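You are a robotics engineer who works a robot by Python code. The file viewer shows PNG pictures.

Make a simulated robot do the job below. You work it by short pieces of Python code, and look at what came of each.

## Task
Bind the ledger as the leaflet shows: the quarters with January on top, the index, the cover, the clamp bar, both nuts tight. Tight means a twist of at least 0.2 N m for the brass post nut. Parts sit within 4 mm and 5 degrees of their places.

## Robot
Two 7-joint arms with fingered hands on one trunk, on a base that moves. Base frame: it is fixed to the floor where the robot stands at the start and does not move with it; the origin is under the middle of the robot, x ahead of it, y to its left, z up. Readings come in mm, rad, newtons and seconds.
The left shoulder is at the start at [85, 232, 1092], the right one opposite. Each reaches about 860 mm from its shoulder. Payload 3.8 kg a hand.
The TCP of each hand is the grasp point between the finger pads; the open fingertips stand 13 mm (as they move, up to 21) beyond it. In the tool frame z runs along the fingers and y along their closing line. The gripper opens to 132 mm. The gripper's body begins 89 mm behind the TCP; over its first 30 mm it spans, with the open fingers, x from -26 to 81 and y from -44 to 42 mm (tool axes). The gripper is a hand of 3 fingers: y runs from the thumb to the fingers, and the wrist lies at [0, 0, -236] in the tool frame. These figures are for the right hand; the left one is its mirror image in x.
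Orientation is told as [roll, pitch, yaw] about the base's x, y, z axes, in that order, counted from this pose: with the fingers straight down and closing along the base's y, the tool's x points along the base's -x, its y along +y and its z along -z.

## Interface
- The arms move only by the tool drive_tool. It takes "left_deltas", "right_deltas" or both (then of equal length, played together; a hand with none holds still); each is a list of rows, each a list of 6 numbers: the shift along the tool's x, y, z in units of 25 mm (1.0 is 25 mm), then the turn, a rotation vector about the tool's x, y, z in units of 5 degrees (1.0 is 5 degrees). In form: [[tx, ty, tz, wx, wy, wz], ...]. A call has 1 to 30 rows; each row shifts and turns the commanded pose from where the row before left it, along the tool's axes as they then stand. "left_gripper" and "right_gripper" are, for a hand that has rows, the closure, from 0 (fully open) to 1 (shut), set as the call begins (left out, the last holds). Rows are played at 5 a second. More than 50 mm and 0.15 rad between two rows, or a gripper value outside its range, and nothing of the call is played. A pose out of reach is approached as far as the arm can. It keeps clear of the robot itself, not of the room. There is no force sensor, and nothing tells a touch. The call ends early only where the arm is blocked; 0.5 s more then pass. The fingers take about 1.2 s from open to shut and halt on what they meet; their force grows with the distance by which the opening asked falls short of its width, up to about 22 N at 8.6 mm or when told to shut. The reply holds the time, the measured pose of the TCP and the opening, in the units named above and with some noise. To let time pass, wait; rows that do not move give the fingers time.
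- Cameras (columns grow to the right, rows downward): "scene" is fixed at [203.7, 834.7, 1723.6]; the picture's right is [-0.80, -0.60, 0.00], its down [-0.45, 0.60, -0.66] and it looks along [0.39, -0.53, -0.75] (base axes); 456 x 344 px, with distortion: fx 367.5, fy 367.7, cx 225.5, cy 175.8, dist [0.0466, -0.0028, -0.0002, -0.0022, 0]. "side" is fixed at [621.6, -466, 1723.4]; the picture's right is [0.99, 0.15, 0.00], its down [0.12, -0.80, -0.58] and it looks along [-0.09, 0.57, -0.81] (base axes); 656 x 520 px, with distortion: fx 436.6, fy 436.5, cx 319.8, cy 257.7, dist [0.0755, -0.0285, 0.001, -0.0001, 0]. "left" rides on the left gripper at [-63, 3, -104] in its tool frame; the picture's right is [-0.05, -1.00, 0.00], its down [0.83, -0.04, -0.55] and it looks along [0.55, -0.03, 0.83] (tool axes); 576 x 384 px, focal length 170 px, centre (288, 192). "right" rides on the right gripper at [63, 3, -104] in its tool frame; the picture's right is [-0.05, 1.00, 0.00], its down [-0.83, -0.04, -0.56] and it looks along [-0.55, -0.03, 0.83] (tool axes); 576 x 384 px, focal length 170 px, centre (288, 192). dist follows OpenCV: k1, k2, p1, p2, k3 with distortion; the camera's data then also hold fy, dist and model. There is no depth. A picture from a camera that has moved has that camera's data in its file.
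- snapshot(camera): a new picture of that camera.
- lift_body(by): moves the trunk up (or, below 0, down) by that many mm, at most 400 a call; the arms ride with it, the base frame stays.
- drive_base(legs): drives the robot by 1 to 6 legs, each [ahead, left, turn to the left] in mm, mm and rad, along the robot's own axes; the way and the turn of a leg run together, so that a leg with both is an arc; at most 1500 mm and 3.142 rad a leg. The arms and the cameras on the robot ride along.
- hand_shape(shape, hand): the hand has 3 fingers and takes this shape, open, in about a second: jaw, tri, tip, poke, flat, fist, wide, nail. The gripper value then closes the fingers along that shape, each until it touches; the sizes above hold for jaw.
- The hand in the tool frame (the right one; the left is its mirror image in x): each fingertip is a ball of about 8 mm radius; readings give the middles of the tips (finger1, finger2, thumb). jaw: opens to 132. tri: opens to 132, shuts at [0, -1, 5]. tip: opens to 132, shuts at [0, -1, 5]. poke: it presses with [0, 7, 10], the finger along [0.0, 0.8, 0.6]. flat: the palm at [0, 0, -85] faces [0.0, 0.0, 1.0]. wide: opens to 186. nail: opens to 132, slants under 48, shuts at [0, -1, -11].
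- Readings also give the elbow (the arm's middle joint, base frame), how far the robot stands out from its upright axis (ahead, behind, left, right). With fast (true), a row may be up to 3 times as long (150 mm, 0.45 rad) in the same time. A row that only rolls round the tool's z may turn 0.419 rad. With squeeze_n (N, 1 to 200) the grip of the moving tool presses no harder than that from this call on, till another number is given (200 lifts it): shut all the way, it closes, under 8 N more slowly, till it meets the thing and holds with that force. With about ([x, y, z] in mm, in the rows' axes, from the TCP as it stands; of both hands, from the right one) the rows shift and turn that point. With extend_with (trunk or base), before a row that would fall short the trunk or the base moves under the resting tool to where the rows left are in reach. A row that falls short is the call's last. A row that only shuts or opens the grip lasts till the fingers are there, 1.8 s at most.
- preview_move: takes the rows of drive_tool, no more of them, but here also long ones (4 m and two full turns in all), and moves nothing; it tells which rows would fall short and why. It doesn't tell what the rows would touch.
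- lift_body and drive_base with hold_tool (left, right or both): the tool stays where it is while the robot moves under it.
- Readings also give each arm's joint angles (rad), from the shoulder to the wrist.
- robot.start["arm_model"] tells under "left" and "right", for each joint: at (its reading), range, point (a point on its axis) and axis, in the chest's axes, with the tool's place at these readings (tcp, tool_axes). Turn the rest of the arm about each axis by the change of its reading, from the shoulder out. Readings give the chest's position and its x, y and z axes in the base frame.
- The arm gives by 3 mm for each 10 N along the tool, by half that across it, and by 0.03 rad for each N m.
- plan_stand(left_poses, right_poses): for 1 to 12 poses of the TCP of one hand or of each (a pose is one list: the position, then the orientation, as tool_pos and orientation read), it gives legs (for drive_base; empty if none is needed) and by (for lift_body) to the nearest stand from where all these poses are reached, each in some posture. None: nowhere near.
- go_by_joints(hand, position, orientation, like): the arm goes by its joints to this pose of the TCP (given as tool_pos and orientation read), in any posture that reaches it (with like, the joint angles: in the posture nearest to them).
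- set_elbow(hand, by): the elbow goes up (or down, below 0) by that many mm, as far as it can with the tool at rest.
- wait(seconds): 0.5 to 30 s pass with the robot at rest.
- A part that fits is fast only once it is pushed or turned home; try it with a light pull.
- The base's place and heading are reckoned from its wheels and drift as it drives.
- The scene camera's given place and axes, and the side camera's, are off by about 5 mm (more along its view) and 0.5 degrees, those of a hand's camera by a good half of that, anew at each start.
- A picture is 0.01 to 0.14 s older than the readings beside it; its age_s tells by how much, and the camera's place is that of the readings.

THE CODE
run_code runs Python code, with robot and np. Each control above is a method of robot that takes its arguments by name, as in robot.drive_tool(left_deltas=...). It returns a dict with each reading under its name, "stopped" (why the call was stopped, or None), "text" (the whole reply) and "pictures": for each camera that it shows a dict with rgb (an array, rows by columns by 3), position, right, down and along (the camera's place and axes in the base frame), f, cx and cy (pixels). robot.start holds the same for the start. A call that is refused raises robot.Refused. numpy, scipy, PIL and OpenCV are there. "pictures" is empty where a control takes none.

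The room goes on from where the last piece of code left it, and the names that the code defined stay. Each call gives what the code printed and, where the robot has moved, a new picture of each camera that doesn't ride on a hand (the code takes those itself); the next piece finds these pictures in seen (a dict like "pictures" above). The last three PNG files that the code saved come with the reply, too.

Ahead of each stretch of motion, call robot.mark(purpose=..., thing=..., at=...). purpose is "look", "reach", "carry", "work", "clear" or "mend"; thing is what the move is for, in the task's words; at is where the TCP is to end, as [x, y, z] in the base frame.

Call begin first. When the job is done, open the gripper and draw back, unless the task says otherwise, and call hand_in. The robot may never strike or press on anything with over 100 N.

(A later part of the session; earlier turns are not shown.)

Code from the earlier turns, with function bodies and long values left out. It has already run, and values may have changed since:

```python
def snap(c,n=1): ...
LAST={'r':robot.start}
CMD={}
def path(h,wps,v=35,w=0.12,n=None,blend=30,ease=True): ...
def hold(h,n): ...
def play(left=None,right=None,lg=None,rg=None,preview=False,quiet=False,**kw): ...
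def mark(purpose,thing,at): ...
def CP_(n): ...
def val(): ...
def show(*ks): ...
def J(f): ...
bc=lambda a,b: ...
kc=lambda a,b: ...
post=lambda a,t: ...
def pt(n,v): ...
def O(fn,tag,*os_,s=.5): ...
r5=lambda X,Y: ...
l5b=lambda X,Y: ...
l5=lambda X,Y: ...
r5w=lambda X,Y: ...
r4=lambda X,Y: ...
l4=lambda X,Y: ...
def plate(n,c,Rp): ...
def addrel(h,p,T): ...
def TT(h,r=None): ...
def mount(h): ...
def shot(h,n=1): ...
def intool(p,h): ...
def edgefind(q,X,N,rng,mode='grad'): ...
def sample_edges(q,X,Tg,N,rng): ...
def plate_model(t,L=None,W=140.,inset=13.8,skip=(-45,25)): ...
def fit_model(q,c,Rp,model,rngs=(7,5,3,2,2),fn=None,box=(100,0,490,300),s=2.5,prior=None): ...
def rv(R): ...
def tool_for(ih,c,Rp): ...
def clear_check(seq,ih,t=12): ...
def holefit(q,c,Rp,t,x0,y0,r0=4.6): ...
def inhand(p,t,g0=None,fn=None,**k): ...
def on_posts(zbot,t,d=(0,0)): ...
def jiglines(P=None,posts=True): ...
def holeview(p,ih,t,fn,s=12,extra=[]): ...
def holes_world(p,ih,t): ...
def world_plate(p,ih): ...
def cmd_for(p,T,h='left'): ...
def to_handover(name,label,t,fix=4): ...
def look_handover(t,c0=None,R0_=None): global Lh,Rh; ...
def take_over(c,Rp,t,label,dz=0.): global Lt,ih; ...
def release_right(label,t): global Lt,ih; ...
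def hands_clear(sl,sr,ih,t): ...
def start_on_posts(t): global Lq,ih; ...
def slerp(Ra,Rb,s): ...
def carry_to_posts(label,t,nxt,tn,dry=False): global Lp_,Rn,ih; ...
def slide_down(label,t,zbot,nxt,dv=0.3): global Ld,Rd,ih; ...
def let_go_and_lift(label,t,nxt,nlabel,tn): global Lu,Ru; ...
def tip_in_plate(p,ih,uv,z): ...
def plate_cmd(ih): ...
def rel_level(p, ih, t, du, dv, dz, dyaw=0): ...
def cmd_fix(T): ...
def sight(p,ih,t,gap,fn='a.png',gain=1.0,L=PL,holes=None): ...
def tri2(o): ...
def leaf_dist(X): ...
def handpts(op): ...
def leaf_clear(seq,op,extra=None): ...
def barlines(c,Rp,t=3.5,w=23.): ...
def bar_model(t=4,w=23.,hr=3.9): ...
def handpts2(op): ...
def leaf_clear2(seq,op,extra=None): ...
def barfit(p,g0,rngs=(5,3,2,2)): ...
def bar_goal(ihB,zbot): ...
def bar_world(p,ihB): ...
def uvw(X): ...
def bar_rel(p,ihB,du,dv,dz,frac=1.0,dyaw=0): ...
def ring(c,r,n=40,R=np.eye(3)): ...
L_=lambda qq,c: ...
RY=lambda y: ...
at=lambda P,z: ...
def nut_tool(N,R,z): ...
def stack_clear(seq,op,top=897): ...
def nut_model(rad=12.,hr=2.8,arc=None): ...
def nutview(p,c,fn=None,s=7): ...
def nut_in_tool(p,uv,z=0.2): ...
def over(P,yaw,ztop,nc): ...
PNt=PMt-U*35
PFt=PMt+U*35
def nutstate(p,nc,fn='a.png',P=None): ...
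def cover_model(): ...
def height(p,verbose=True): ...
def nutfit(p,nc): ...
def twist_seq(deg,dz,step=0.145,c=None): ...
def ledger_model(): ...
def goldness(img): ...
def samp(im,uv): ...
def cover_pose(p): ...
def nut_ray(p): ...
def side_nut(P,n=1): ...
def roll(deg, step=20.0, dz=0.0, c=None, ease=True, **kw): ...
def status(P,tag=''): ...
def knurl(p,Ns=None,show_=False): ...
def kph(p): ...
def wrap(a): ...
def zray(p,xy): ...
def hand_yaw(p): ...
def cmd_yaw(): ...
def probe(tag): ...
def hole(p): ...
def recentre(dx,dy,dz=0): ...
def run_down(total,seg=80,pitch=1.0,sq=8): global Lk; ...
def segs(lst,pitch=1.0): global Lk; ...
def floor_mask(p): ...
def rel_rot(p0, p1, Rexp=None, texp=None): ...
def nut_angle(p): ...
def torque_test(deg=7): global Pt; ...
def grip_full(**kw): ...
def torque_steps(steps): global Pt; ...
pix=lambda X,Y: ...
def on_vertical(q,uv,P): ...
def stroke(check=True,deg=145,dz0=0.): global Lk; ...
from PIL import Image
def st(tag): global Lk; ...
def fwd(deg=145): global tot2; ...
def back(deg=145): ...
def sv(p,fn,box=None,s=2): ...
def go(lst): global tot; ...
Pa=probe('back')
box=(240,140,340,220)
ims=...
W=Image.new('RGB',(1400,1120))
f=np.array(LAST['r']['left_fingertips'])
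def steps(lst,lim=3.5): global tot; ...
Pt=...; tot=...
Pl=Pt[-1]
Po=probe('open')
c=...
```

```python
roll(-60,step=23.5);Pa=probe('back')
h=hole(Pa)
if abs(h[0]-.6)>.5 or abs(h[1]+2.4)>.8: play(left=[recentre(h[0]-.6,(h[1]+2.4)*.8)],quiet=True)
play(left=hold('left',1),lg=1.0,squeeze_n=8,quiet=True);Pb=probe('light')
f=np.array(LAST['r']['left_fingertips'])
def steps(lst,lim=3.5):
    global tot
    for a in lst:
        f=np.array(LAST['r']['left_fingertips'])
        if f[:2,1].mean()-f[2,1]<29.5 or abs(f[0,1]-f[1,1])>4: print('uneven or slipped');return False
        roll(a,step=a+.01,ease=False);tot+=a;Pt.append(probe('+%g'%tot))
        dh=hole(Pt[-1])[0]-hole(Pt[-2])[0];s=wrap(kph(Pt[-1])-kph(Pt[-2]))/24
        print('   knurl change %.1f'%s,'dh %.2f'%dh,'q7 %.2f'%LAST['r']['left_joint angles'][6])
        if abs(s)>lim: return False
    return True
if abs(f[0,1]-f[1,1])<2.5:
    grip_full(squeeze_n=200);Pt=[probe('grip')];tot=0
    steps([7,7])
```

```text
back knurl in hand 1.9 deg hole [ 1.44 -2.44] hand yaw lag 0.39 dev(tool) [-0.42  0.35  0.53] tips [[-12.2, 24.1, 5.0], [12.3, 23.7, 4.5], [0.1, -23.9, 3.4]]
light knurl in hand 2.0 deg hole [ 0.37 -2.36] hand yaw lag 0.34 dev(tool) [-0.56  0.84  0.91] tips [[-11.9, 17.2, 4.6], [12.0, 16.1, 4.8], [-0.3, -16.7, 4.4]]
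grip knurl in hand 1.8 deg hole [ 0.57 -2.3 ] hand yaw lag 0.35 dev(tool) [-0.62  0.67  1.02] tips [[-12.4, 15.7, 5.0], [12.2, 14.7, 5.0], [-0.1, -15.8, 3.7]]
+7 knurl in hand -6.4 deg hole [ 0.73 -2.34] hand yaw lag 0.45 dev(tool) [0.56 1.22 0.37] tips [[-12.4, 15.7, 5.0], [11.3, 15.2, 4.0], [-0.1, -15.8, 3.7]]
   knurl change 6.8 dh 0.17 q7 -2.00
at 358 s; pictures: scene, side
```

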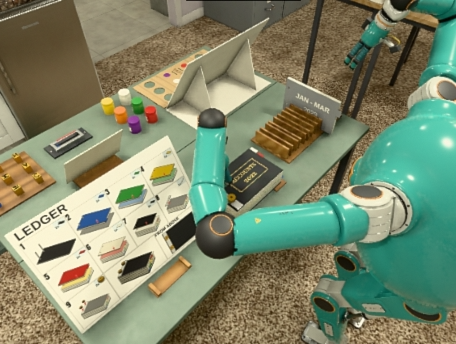

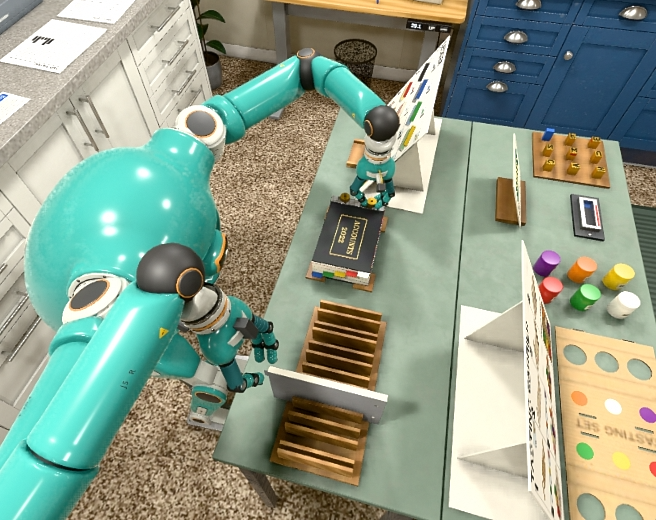

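```python
roll(23,step=23.5,ease=False);tot+=23;Pt.append(probe('+30'))
print('knurl change',wrap(kph(Pt[-1])-kph(Pt[-2]))/24,'(8 = nut at rest)')
Pl=Pt[-1]
play(left=hold('left',1),lg=1-31/186,quiet=True);Po=probe('open')
print('spring on release',rel_rot(Pl,Po))
sv(Pl,'a.png',None,2)
```

```text
+30 knurl in hand -2.8 deg hole [-1.38 -2.4 ] hand yaw lag 0.54 dev(tool) [1.85 1.06 0.08] tips [[-12.7, 16.3, 6.0], [11.8, 11.6, 3.9], [-0.1, -15.8, 3.7]]
knurl change 3.6704041796927007 (8 = nut at rest)
open knurl in hand -2.7 deg hole [ 0.33 -3.08] hand yaw lag 0.43 dev(tool) [-0.3   1.92  0.67] tips [[-11.6, 24.6, 6.5], [11.7, 24.6, 5.1], [0.3, -24.8, 4.1]]
spring on release (array([-0.01,  0.06, -0.13]), np.int64(71), np.float64(0.04140384756735216))
at 360 s; pictures: scene, side, a.png
```

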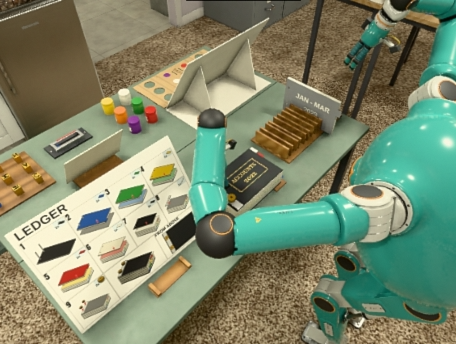

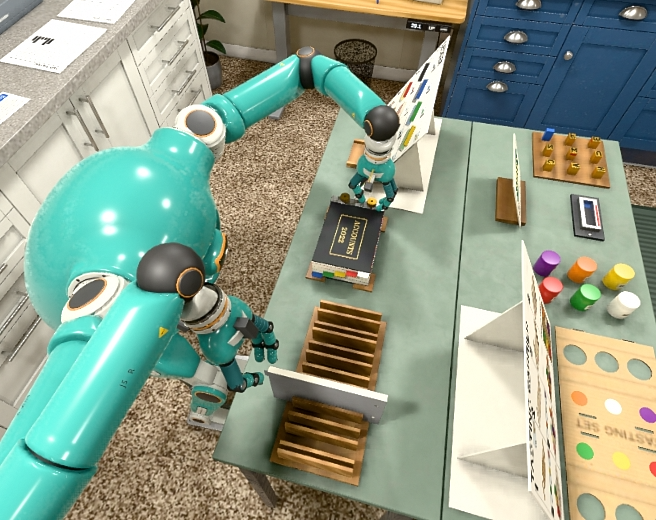

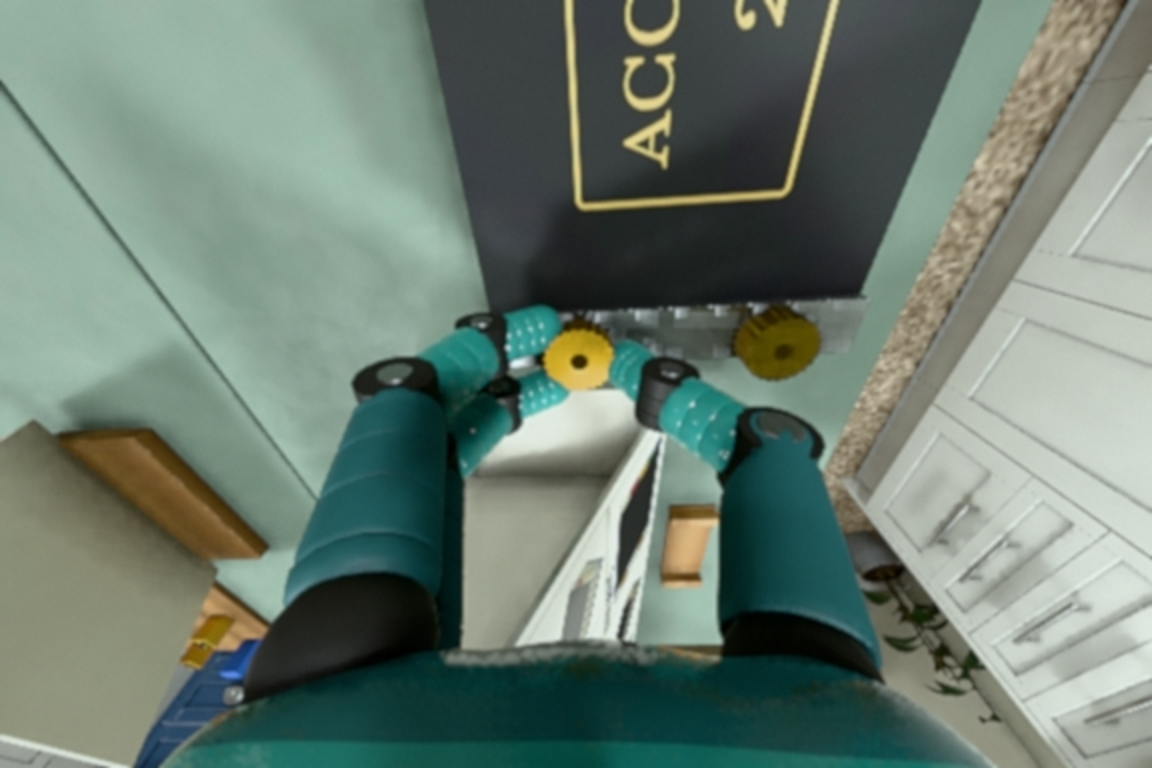

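```python
play(left=[recentre(-.6,-.5)],quiet=True)
play(left=hold('left',1),lg=1.0,squeeze_n=8,quiet=True);Pb=probe('light')
f=np.array(LAST['r']['left_fingertips'])
if abs(f[0,1]-f[1,1])<2.5:
    grip_full(squeeze_n=200);Pt=[probe('grip')];tot=0
    print('grip vs light',rel_rot(Pb,Pt[0]))
    for a in (3,2,2):
        f=np.array(LAST['r']['left_fingertips'])
        if f[:2,1].mean()-f[2,1]<29 or abs(f[0,1]-f[1,1])>4: print('uneven or slipped');break
        roll(a,step=a+.01,ease=False);tot+=a;Pt.append(probe('+%g'%tot))
        w=rel_rot(Pt[0],Pt[-1]);lag=tot+w[0][2];print('   lag %.2f deg = %.2f N m'%(lag,np.radians(lag)/.03),w,'knurl change %.1f'%(wrap(kph(Pt[-1])-kph(Pt[0]))/24))
```

```text
light knurl in hand -2.8 deg hole [ 0.66 -2.47] hand yaw lag 0.49 dev(tool) [0.98 1.45 0.77] tips [[-12.1, 16.2, 6.4], [12.1, 16.6, 6.2], [-0.3, -16.3, 3.6]]
grip knurl in hand -2.4 deg hole [ 0.72 -2.25] hand yaw lag 0.46 dev(tool) [1.25 1.27 1.16] tips [[-12.0, 14.7, 4.2], [12.1, 15.3, 4.8], [0.1, -15.5, 2.6]]
grip vs light (array([-0.  , -0.05,  0.03]), np.int64(72), np.float64(0.04252925014296238))
+3 knurl in hand 0.5 deg hole [ 0.77 -2.37] hand yaw lag 0.64 dev(tool) [1.67 1.72 1.  ] tips [[-12.0, 14.7, 4.2], [12.1, 15.3, 4.8], [0.1, -15.5, 2.6]]
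   lag 0.18 deg = 0.10 N m (array([-0.02, -0.01, -2.82]), np.int64(69), np.float64(0.058927154871767584)) knurl change 2.8
+5 knurl in hand 2.3 deg hole [ 0.81 -2.32] hand yaw lag 0.26 dev(tool) [1.24 1.47 0.76] tips [[-12.0, 14.7, 4.2], [12.1, 15.3, 4.8], [0.1, -15.5, 2.6]]
   lag -0.21 deg = -0.12 N m (array([ 0.15,  0.14, -5.21]), np.int64(68), np.float64(0.07871274715114396)) knurl change 4.7
+7 knurl in hand 3.8 deg hole [ 0.91 -2.36] hand yaw lag 1.04 dev(tool) [1.45 1.74 0.79] tips [[-12.0, 14.7, 4.2], [12.1, 15.3, 4.8], [0.1, -15.5, 2.6]]
   lag 0.61 deg = 0.36 N m (array([ 0.15,  0.09, -6.39]), np.int64(68), np.float64(0.08105162848215741)) knurl change 6.2
at 365 s; pictures: scene, side
```

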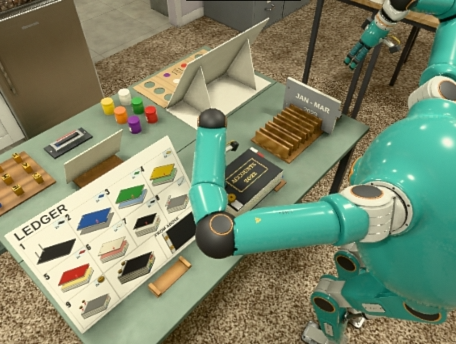

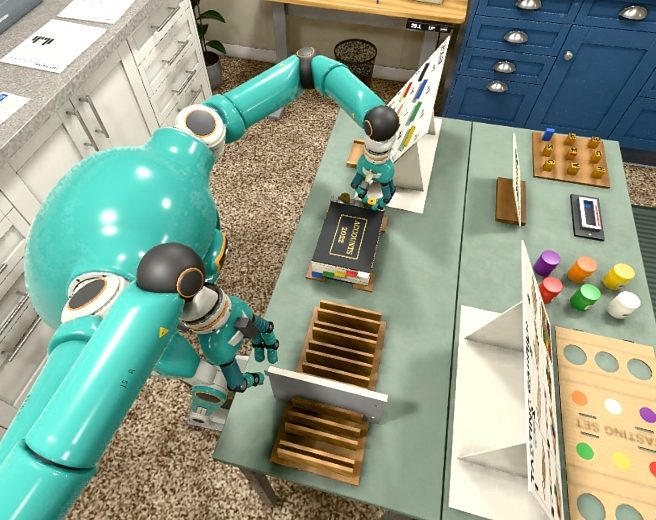

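```python
Pl=shot('left');print('settle',rel_rot(Pt[-1],Pl))
play(left=hold('left',1),lg=1-33/186,quiet=True);Po=probe('open')
w=rel_rot(Pl,Po);print('spring on release',w,'%.2f N m'%(-np.radians(w[0][2])/.03))
print(hole(Pl),hole(Po))
for p in (Pt[0],Pl,Po):
    c,yw,sc=cover_pose(p);print('cover',c,'yaw %.2f'%np.degrees(yw),'sc %.2f'%sc)
```

```text
settle (array([ 0., -0.,  0.]), np.int64(117), np.float64(0.01487941793973846))
open knurl in hand 4.3 deg hole [ 0.71 -2.26] hand yaw lag 0.28 dev(tool) [0.76 0.58 0.83] tips [[-10.9, 23.8, 4.9], [11.7, 25.0, 4.6], [-0.1, -24.8, 3.5]]
spring on release (array([ 0.02, -0.  , -0.78]), np.int64(124), np.float64(0.0687016257583224)) 0.46 N m
[ 0.91 -2.35] [ 0.71 -2.26]
cover [596.77 221.53 880.6 ] yaw -0.23 sc 0.58
cover [596.79 222.06 880.65] yaw -0.77 sc 0.55
cover [596.4  221.2  880.44] yaw -0.22 sc 0.55
at 367 s; pictures: scene, side
```

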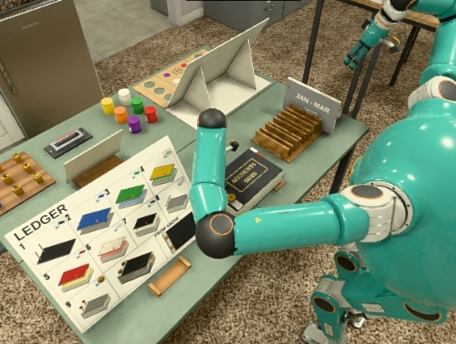

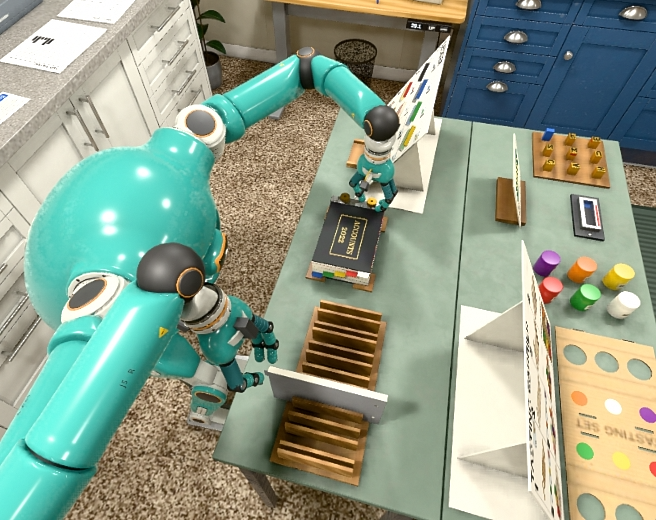

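```python
p,R=CMD['left']
w1=(p+[0,0,30],R);w2=(p+[-12,-8,60],R);w3=(np.array([520,280,1040.]),RY(-80))
s=path('left',[w1,w2,w3],v=30,w=8) if False else None
print(p,CMD['right'][0])
```

```text
[638.75 309.41 905.03] [ 500. -230. 1090.]
at 367 s; pictures: none, as the robot has not moved
```

```python
p,R=CMD['left']
seq=path('left',[(p+[0,0,40],R),(np.array([500,270,1040.]),RY(-85))],v=32,blend=20)
print(len(seq));print([np.round(s[0]) for s in seq])
for op in (33,70,130,186):
    print(op,leaf_clear2(seq,op),stack_clear(seq,op,905))
play(left=seq,preview=True)
```

```text
9
[array([639., 309., 916.]), array([636., 309., 940.]), array([618., 303., 959.]), array([595., 297., 975.]), array([573., 291., 990.]), array([ 551.,  284., 1005.]), array([ 528.,  278., 1021.]), array([ 509.,  273., 1034.]), array([ 500.,  270., 1040.])]
33 [49, 52, 61, 76, 96, 119, 143, 165, 175] [-1, 22, 41, 57, 72, 88, 104, 120, 128]
70 [49, 52, 62, 73, 88, 108, 131, 151, 161] [-1, 22, 42, 57, 72, 88, 104, 118, 125]
130 [49, 52, 64, 72, 80, 94, 112, 131, 140] [2, 23, 44, 59, 72, 88, 104, 117, 124]
186 [49, 52, 68, 71, 80, 86, 98, 113, 121] [17, 31, 57, 72, 76, 88, 104, 117, 123]
9 rows: every row is in reach
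left fingertips at the last pose, as now bent (base frame): [[525.0, 257.0, 1034.0], [526.0, 281.0, 1034.0], [476.0, 269.0, 1035.0]]
at 367 s; pictures: scene, side
```

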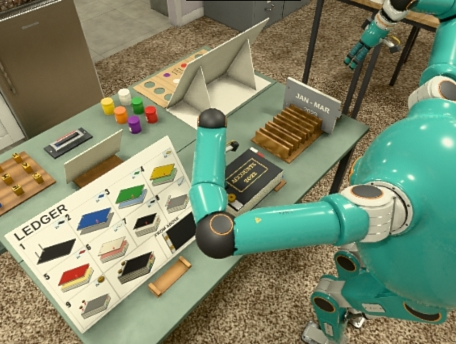

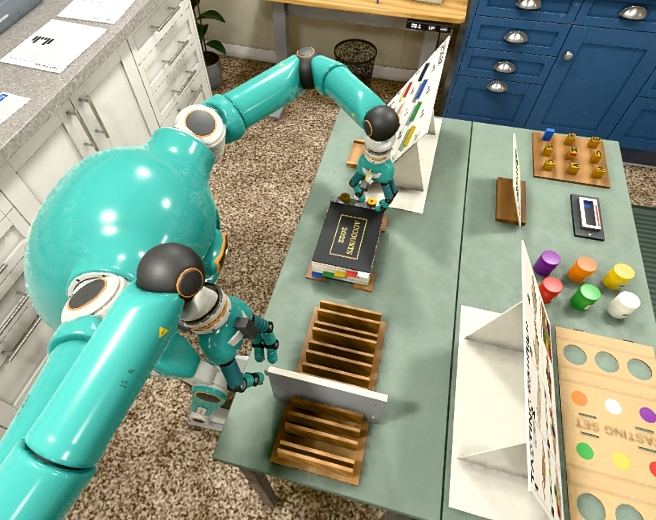

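```python
mark('clear','far nut',[500,270,1040])
play(left=seq[:2],lg=1-45/186,quiet=True)
Pend=shot('left')
play(left=seq[2:],right=hold('right',len(seq)-2),lg=0.0,rg=0.0)
Pfin=shot('left')
sv(Pend,'a.png',None,2);sv(Pfin,'b.png',None,2)
ps=snap('side',1);sv(ps,'c.png',(280,160,440,320),6)
```

```text
t 369.1 stopped None
left [ 501.6  269.9 1040.9] dev [ 1.6 -0.1  0.9] [ 0.4  -0.29  0.02] open 185.9 q [ 2.03  1.48 -0.85  2.24 -1.    1.86 -1.78]
right [ 499.3 -230.5 1092.6] dev [-0.7 -0.5  2.6] [0.03 0.35 0.05] open 130.8 q [ 2.44  1.84 -1.11  2.37  2.06 -1.78 -0.33]
at 369 s; pictures: scene, side, a.png, b.png, c.png
```

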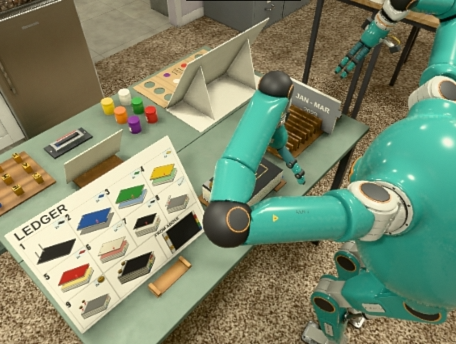

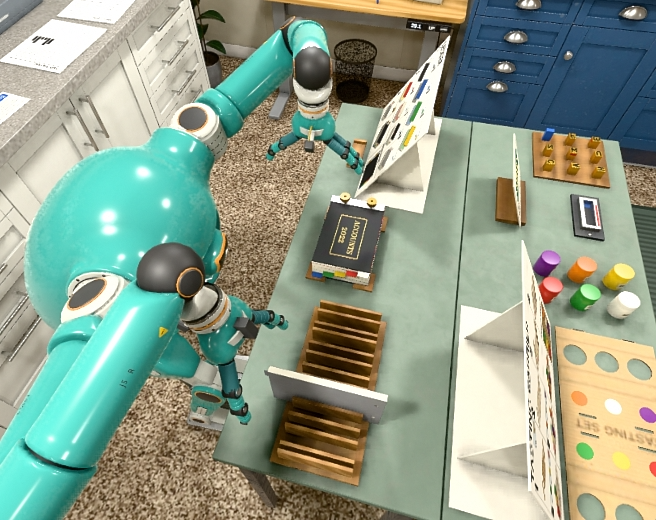

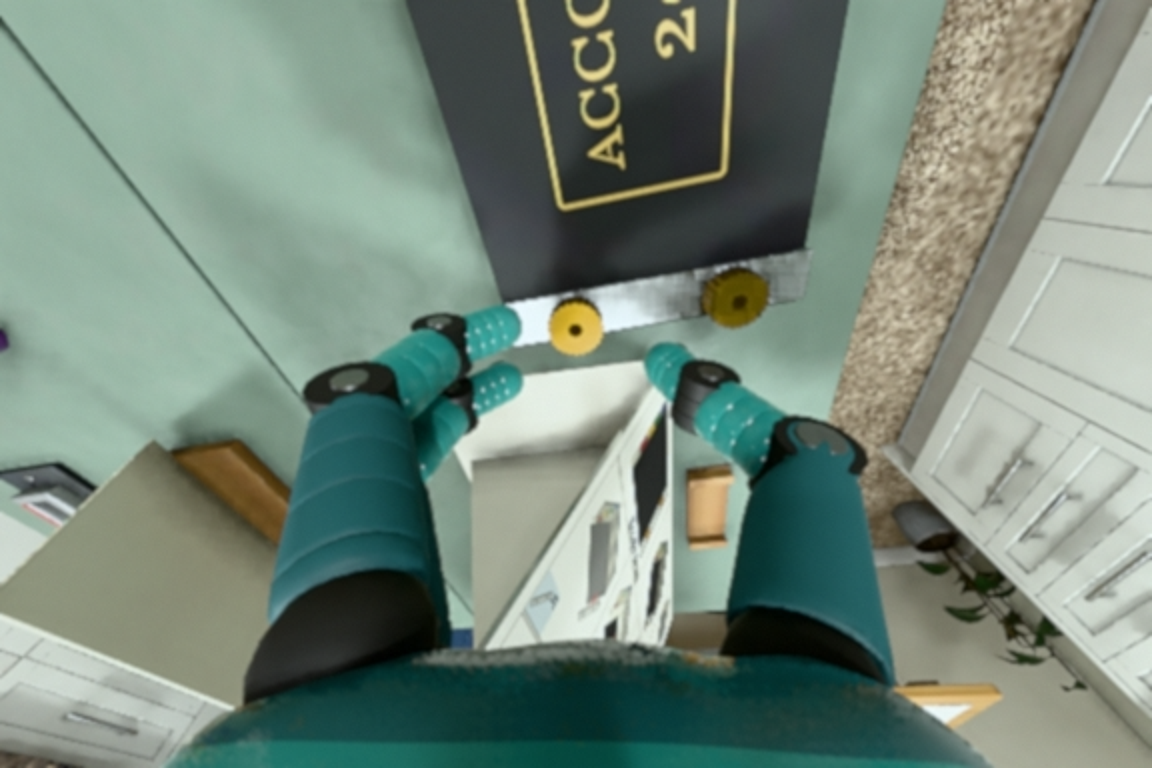

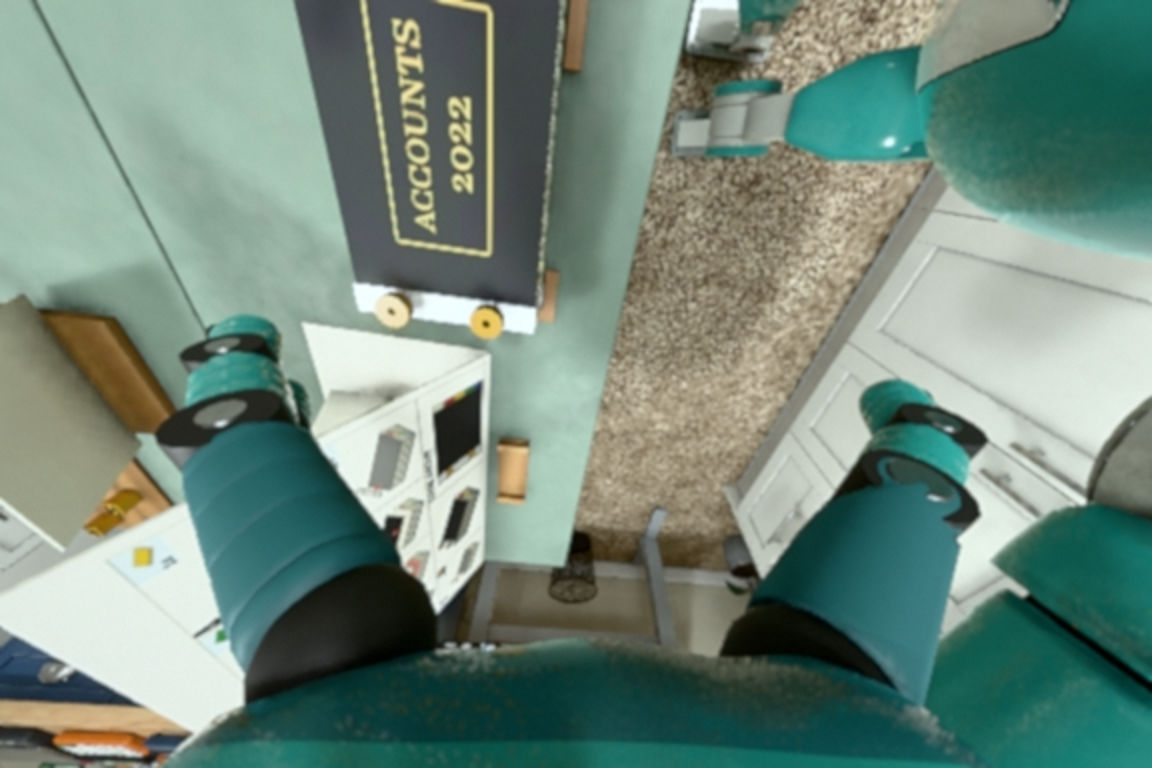

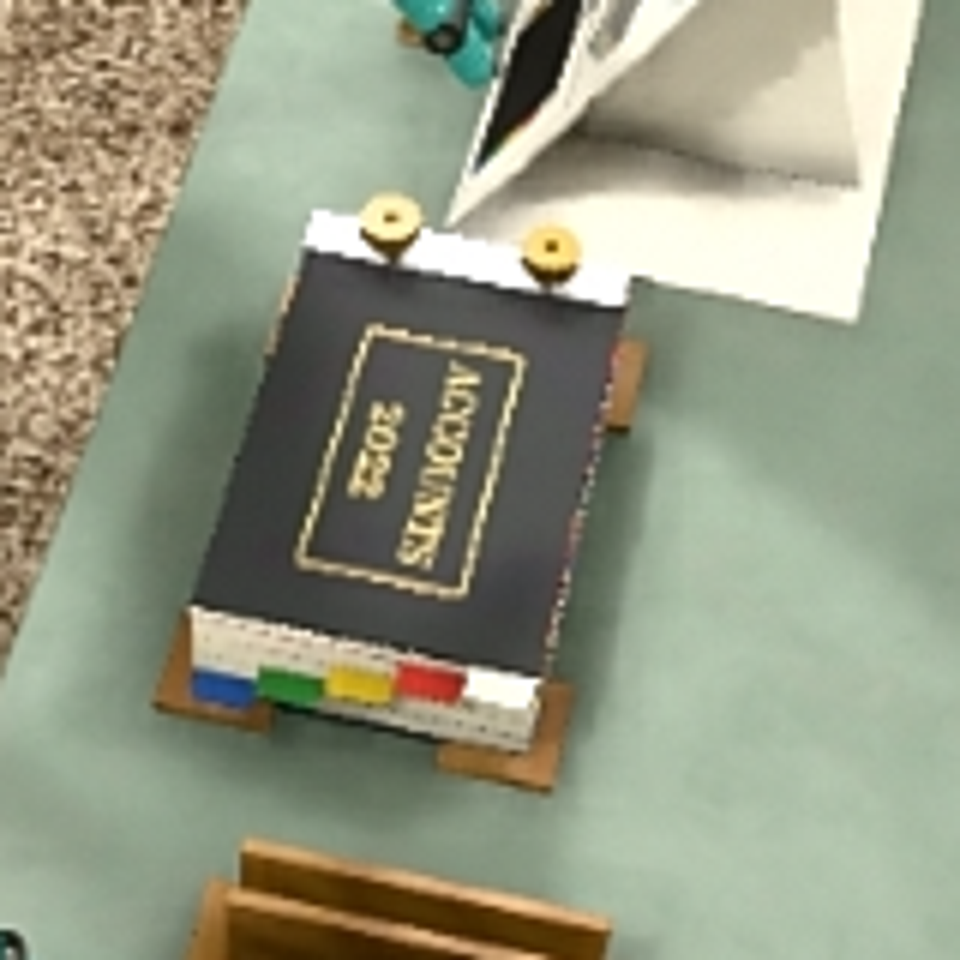

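```python
for i in range(2):
    side_nut(PNt,3);side_nut(PFt,3)
s0=robot.start['pictures']['side']['rgb'];s1=snap('side',1)['rgb']
c0=robot.start['pictures']['scene']['rgb'];c1=snap('scene',1)['rgb']
u8=lambda a:np.clip(a,0,255).astype(np.uint8)
Image.fromarray(np.hstack([u8(s0),u8(s1)])).resize((1968,780),Image.BICUBIC).save('a.png')
Image.fromarray(np.hstack([u8(c0),u8(c1)])).resize((1824,688),Image.BICUBIC).save('b.png')
Image.fromarray(u8(c0)).crop((0,130,215,344)).resize((1075,1070),Image.BICUBIC).save('c.png')
```

```text
side camera: nut top z 902.1, u off 0.4
side camera: nut top z 902.5, u off 0.2
side camera: nut top z 902.1, u off 0.1
side camera: nut top z 902.5, u off 0.2
at 369 s; pictures: a.png, b.png, c.png
```

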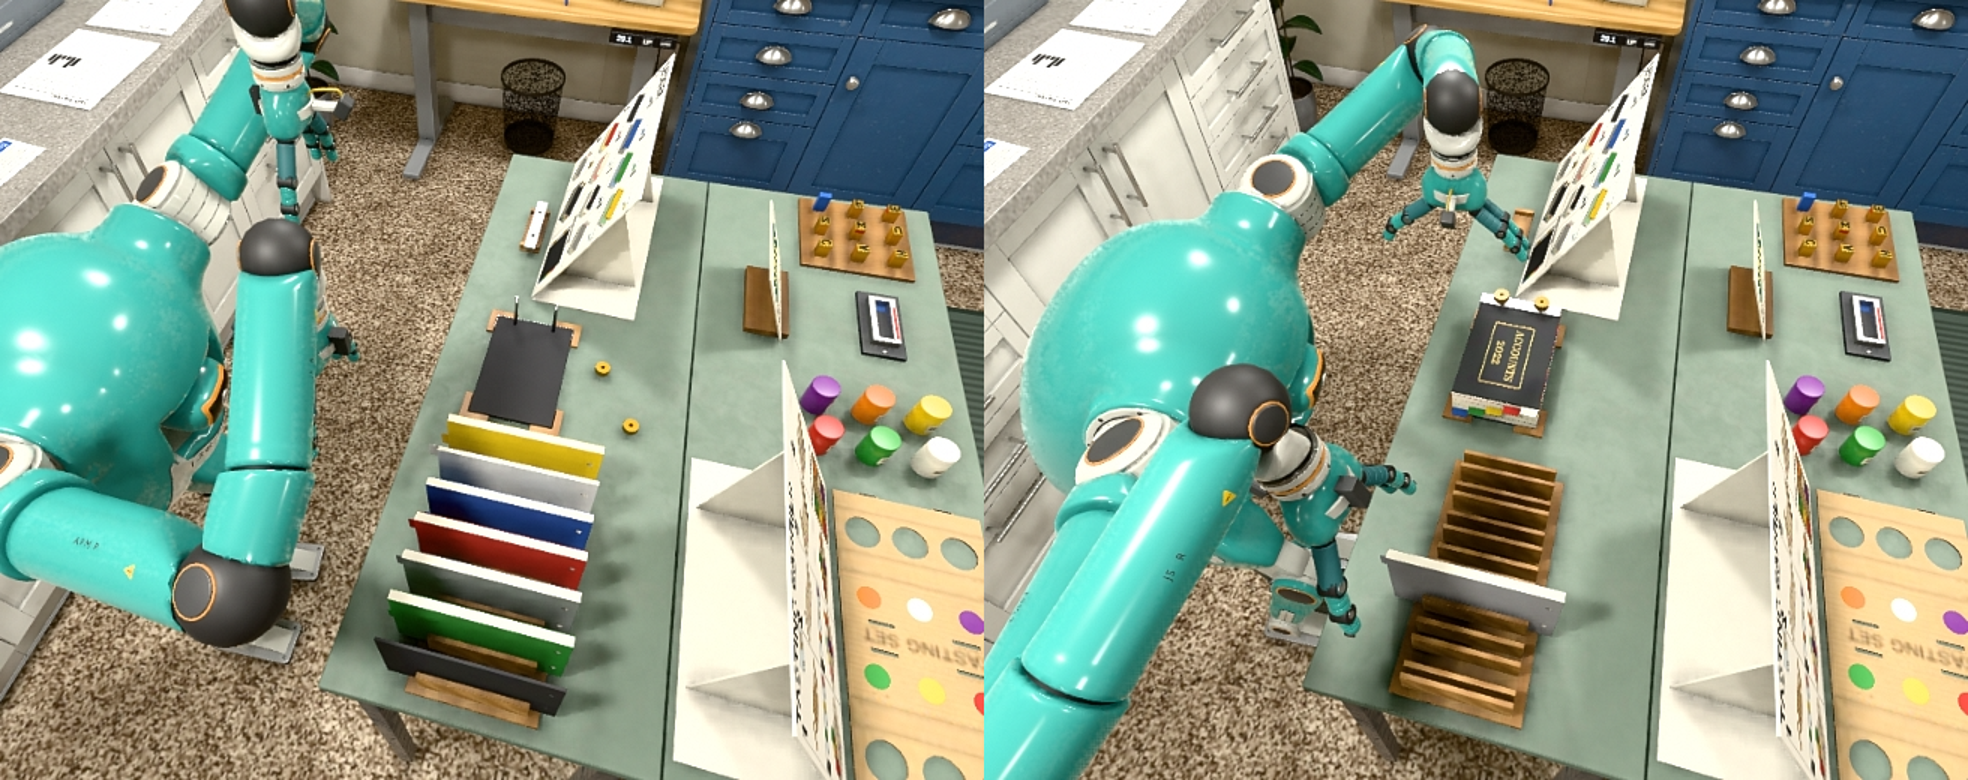

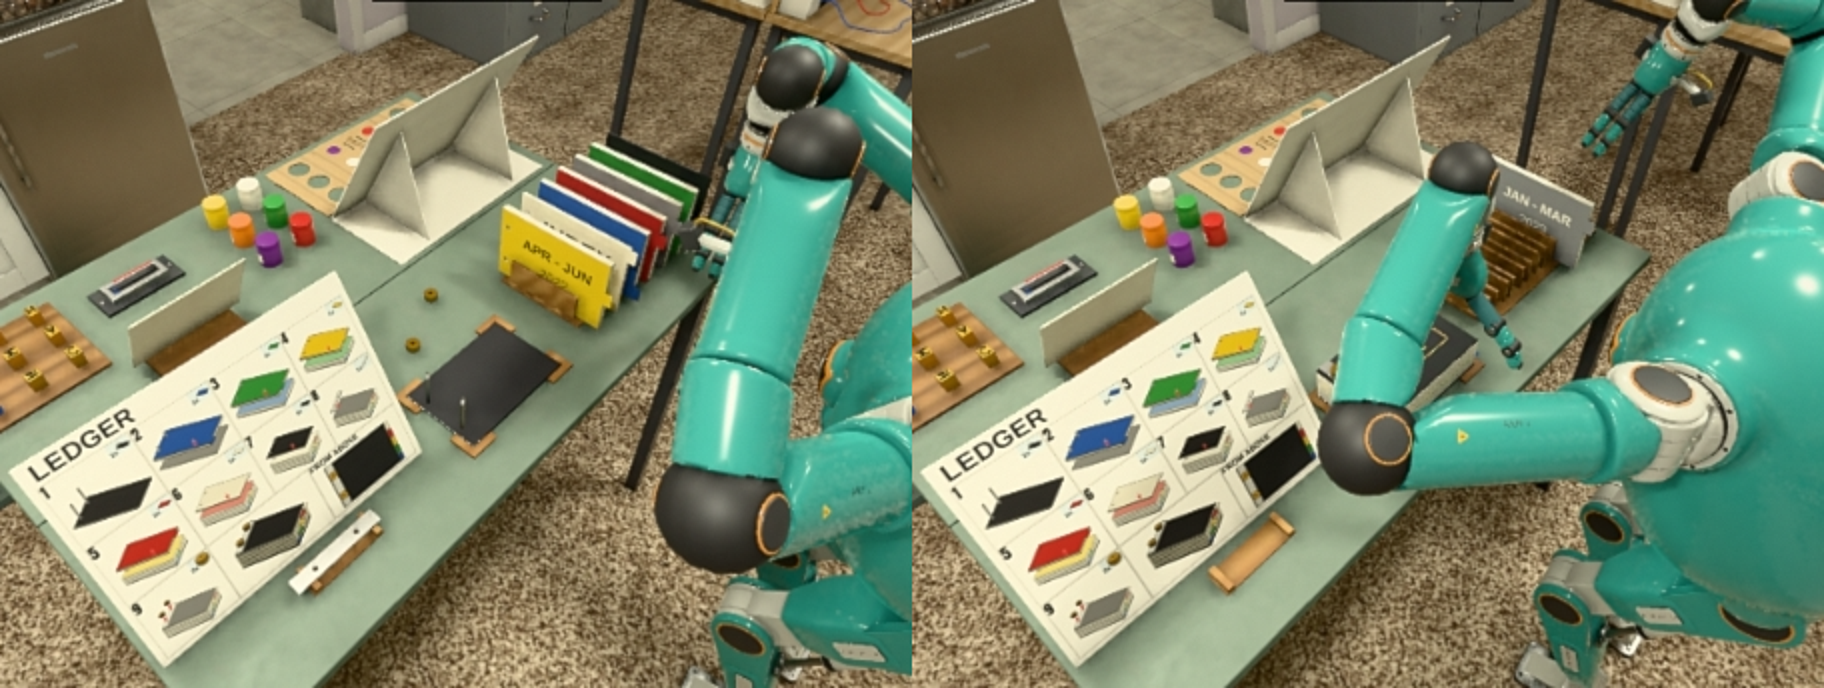

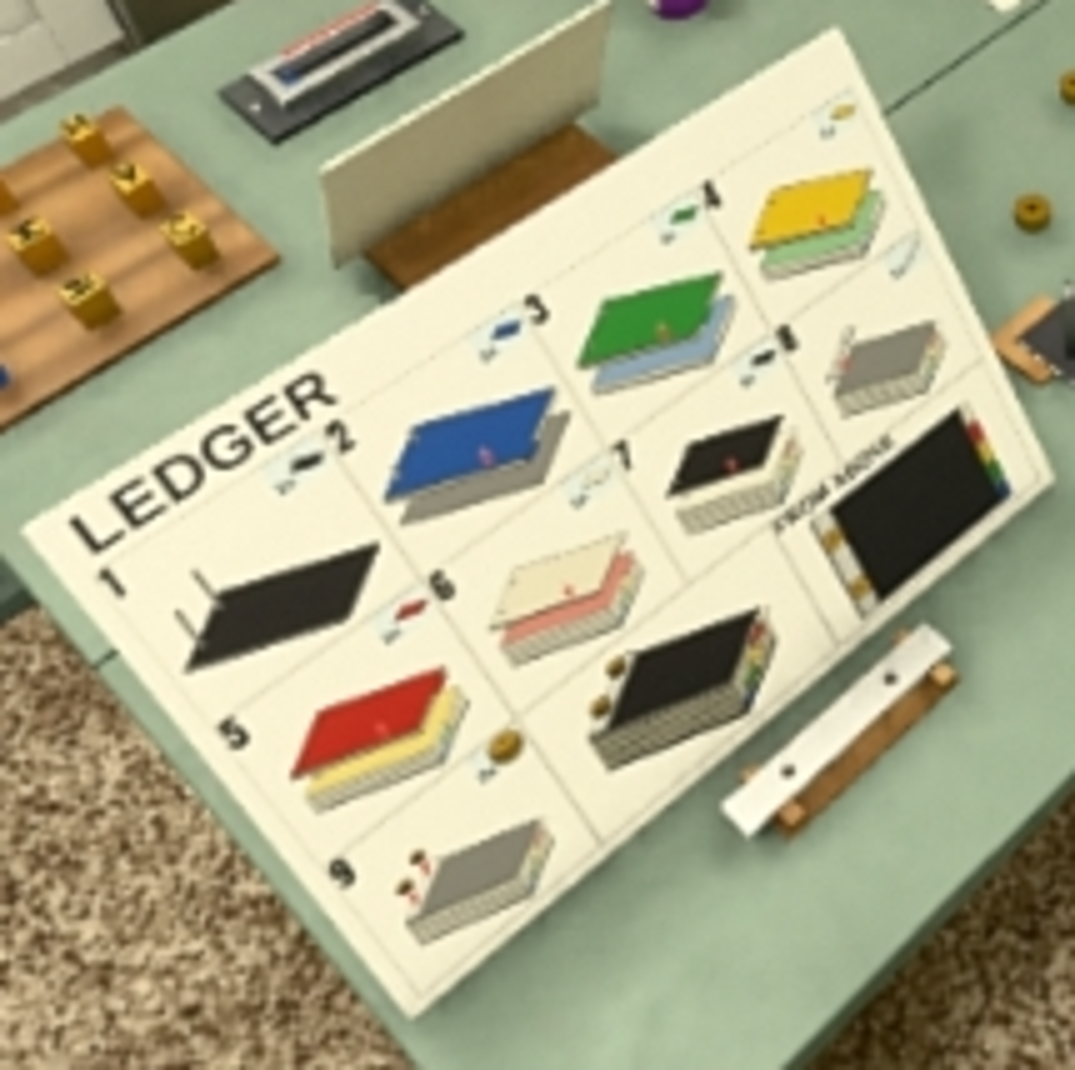

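Request:
hand_in()

```text
Handed in.
```

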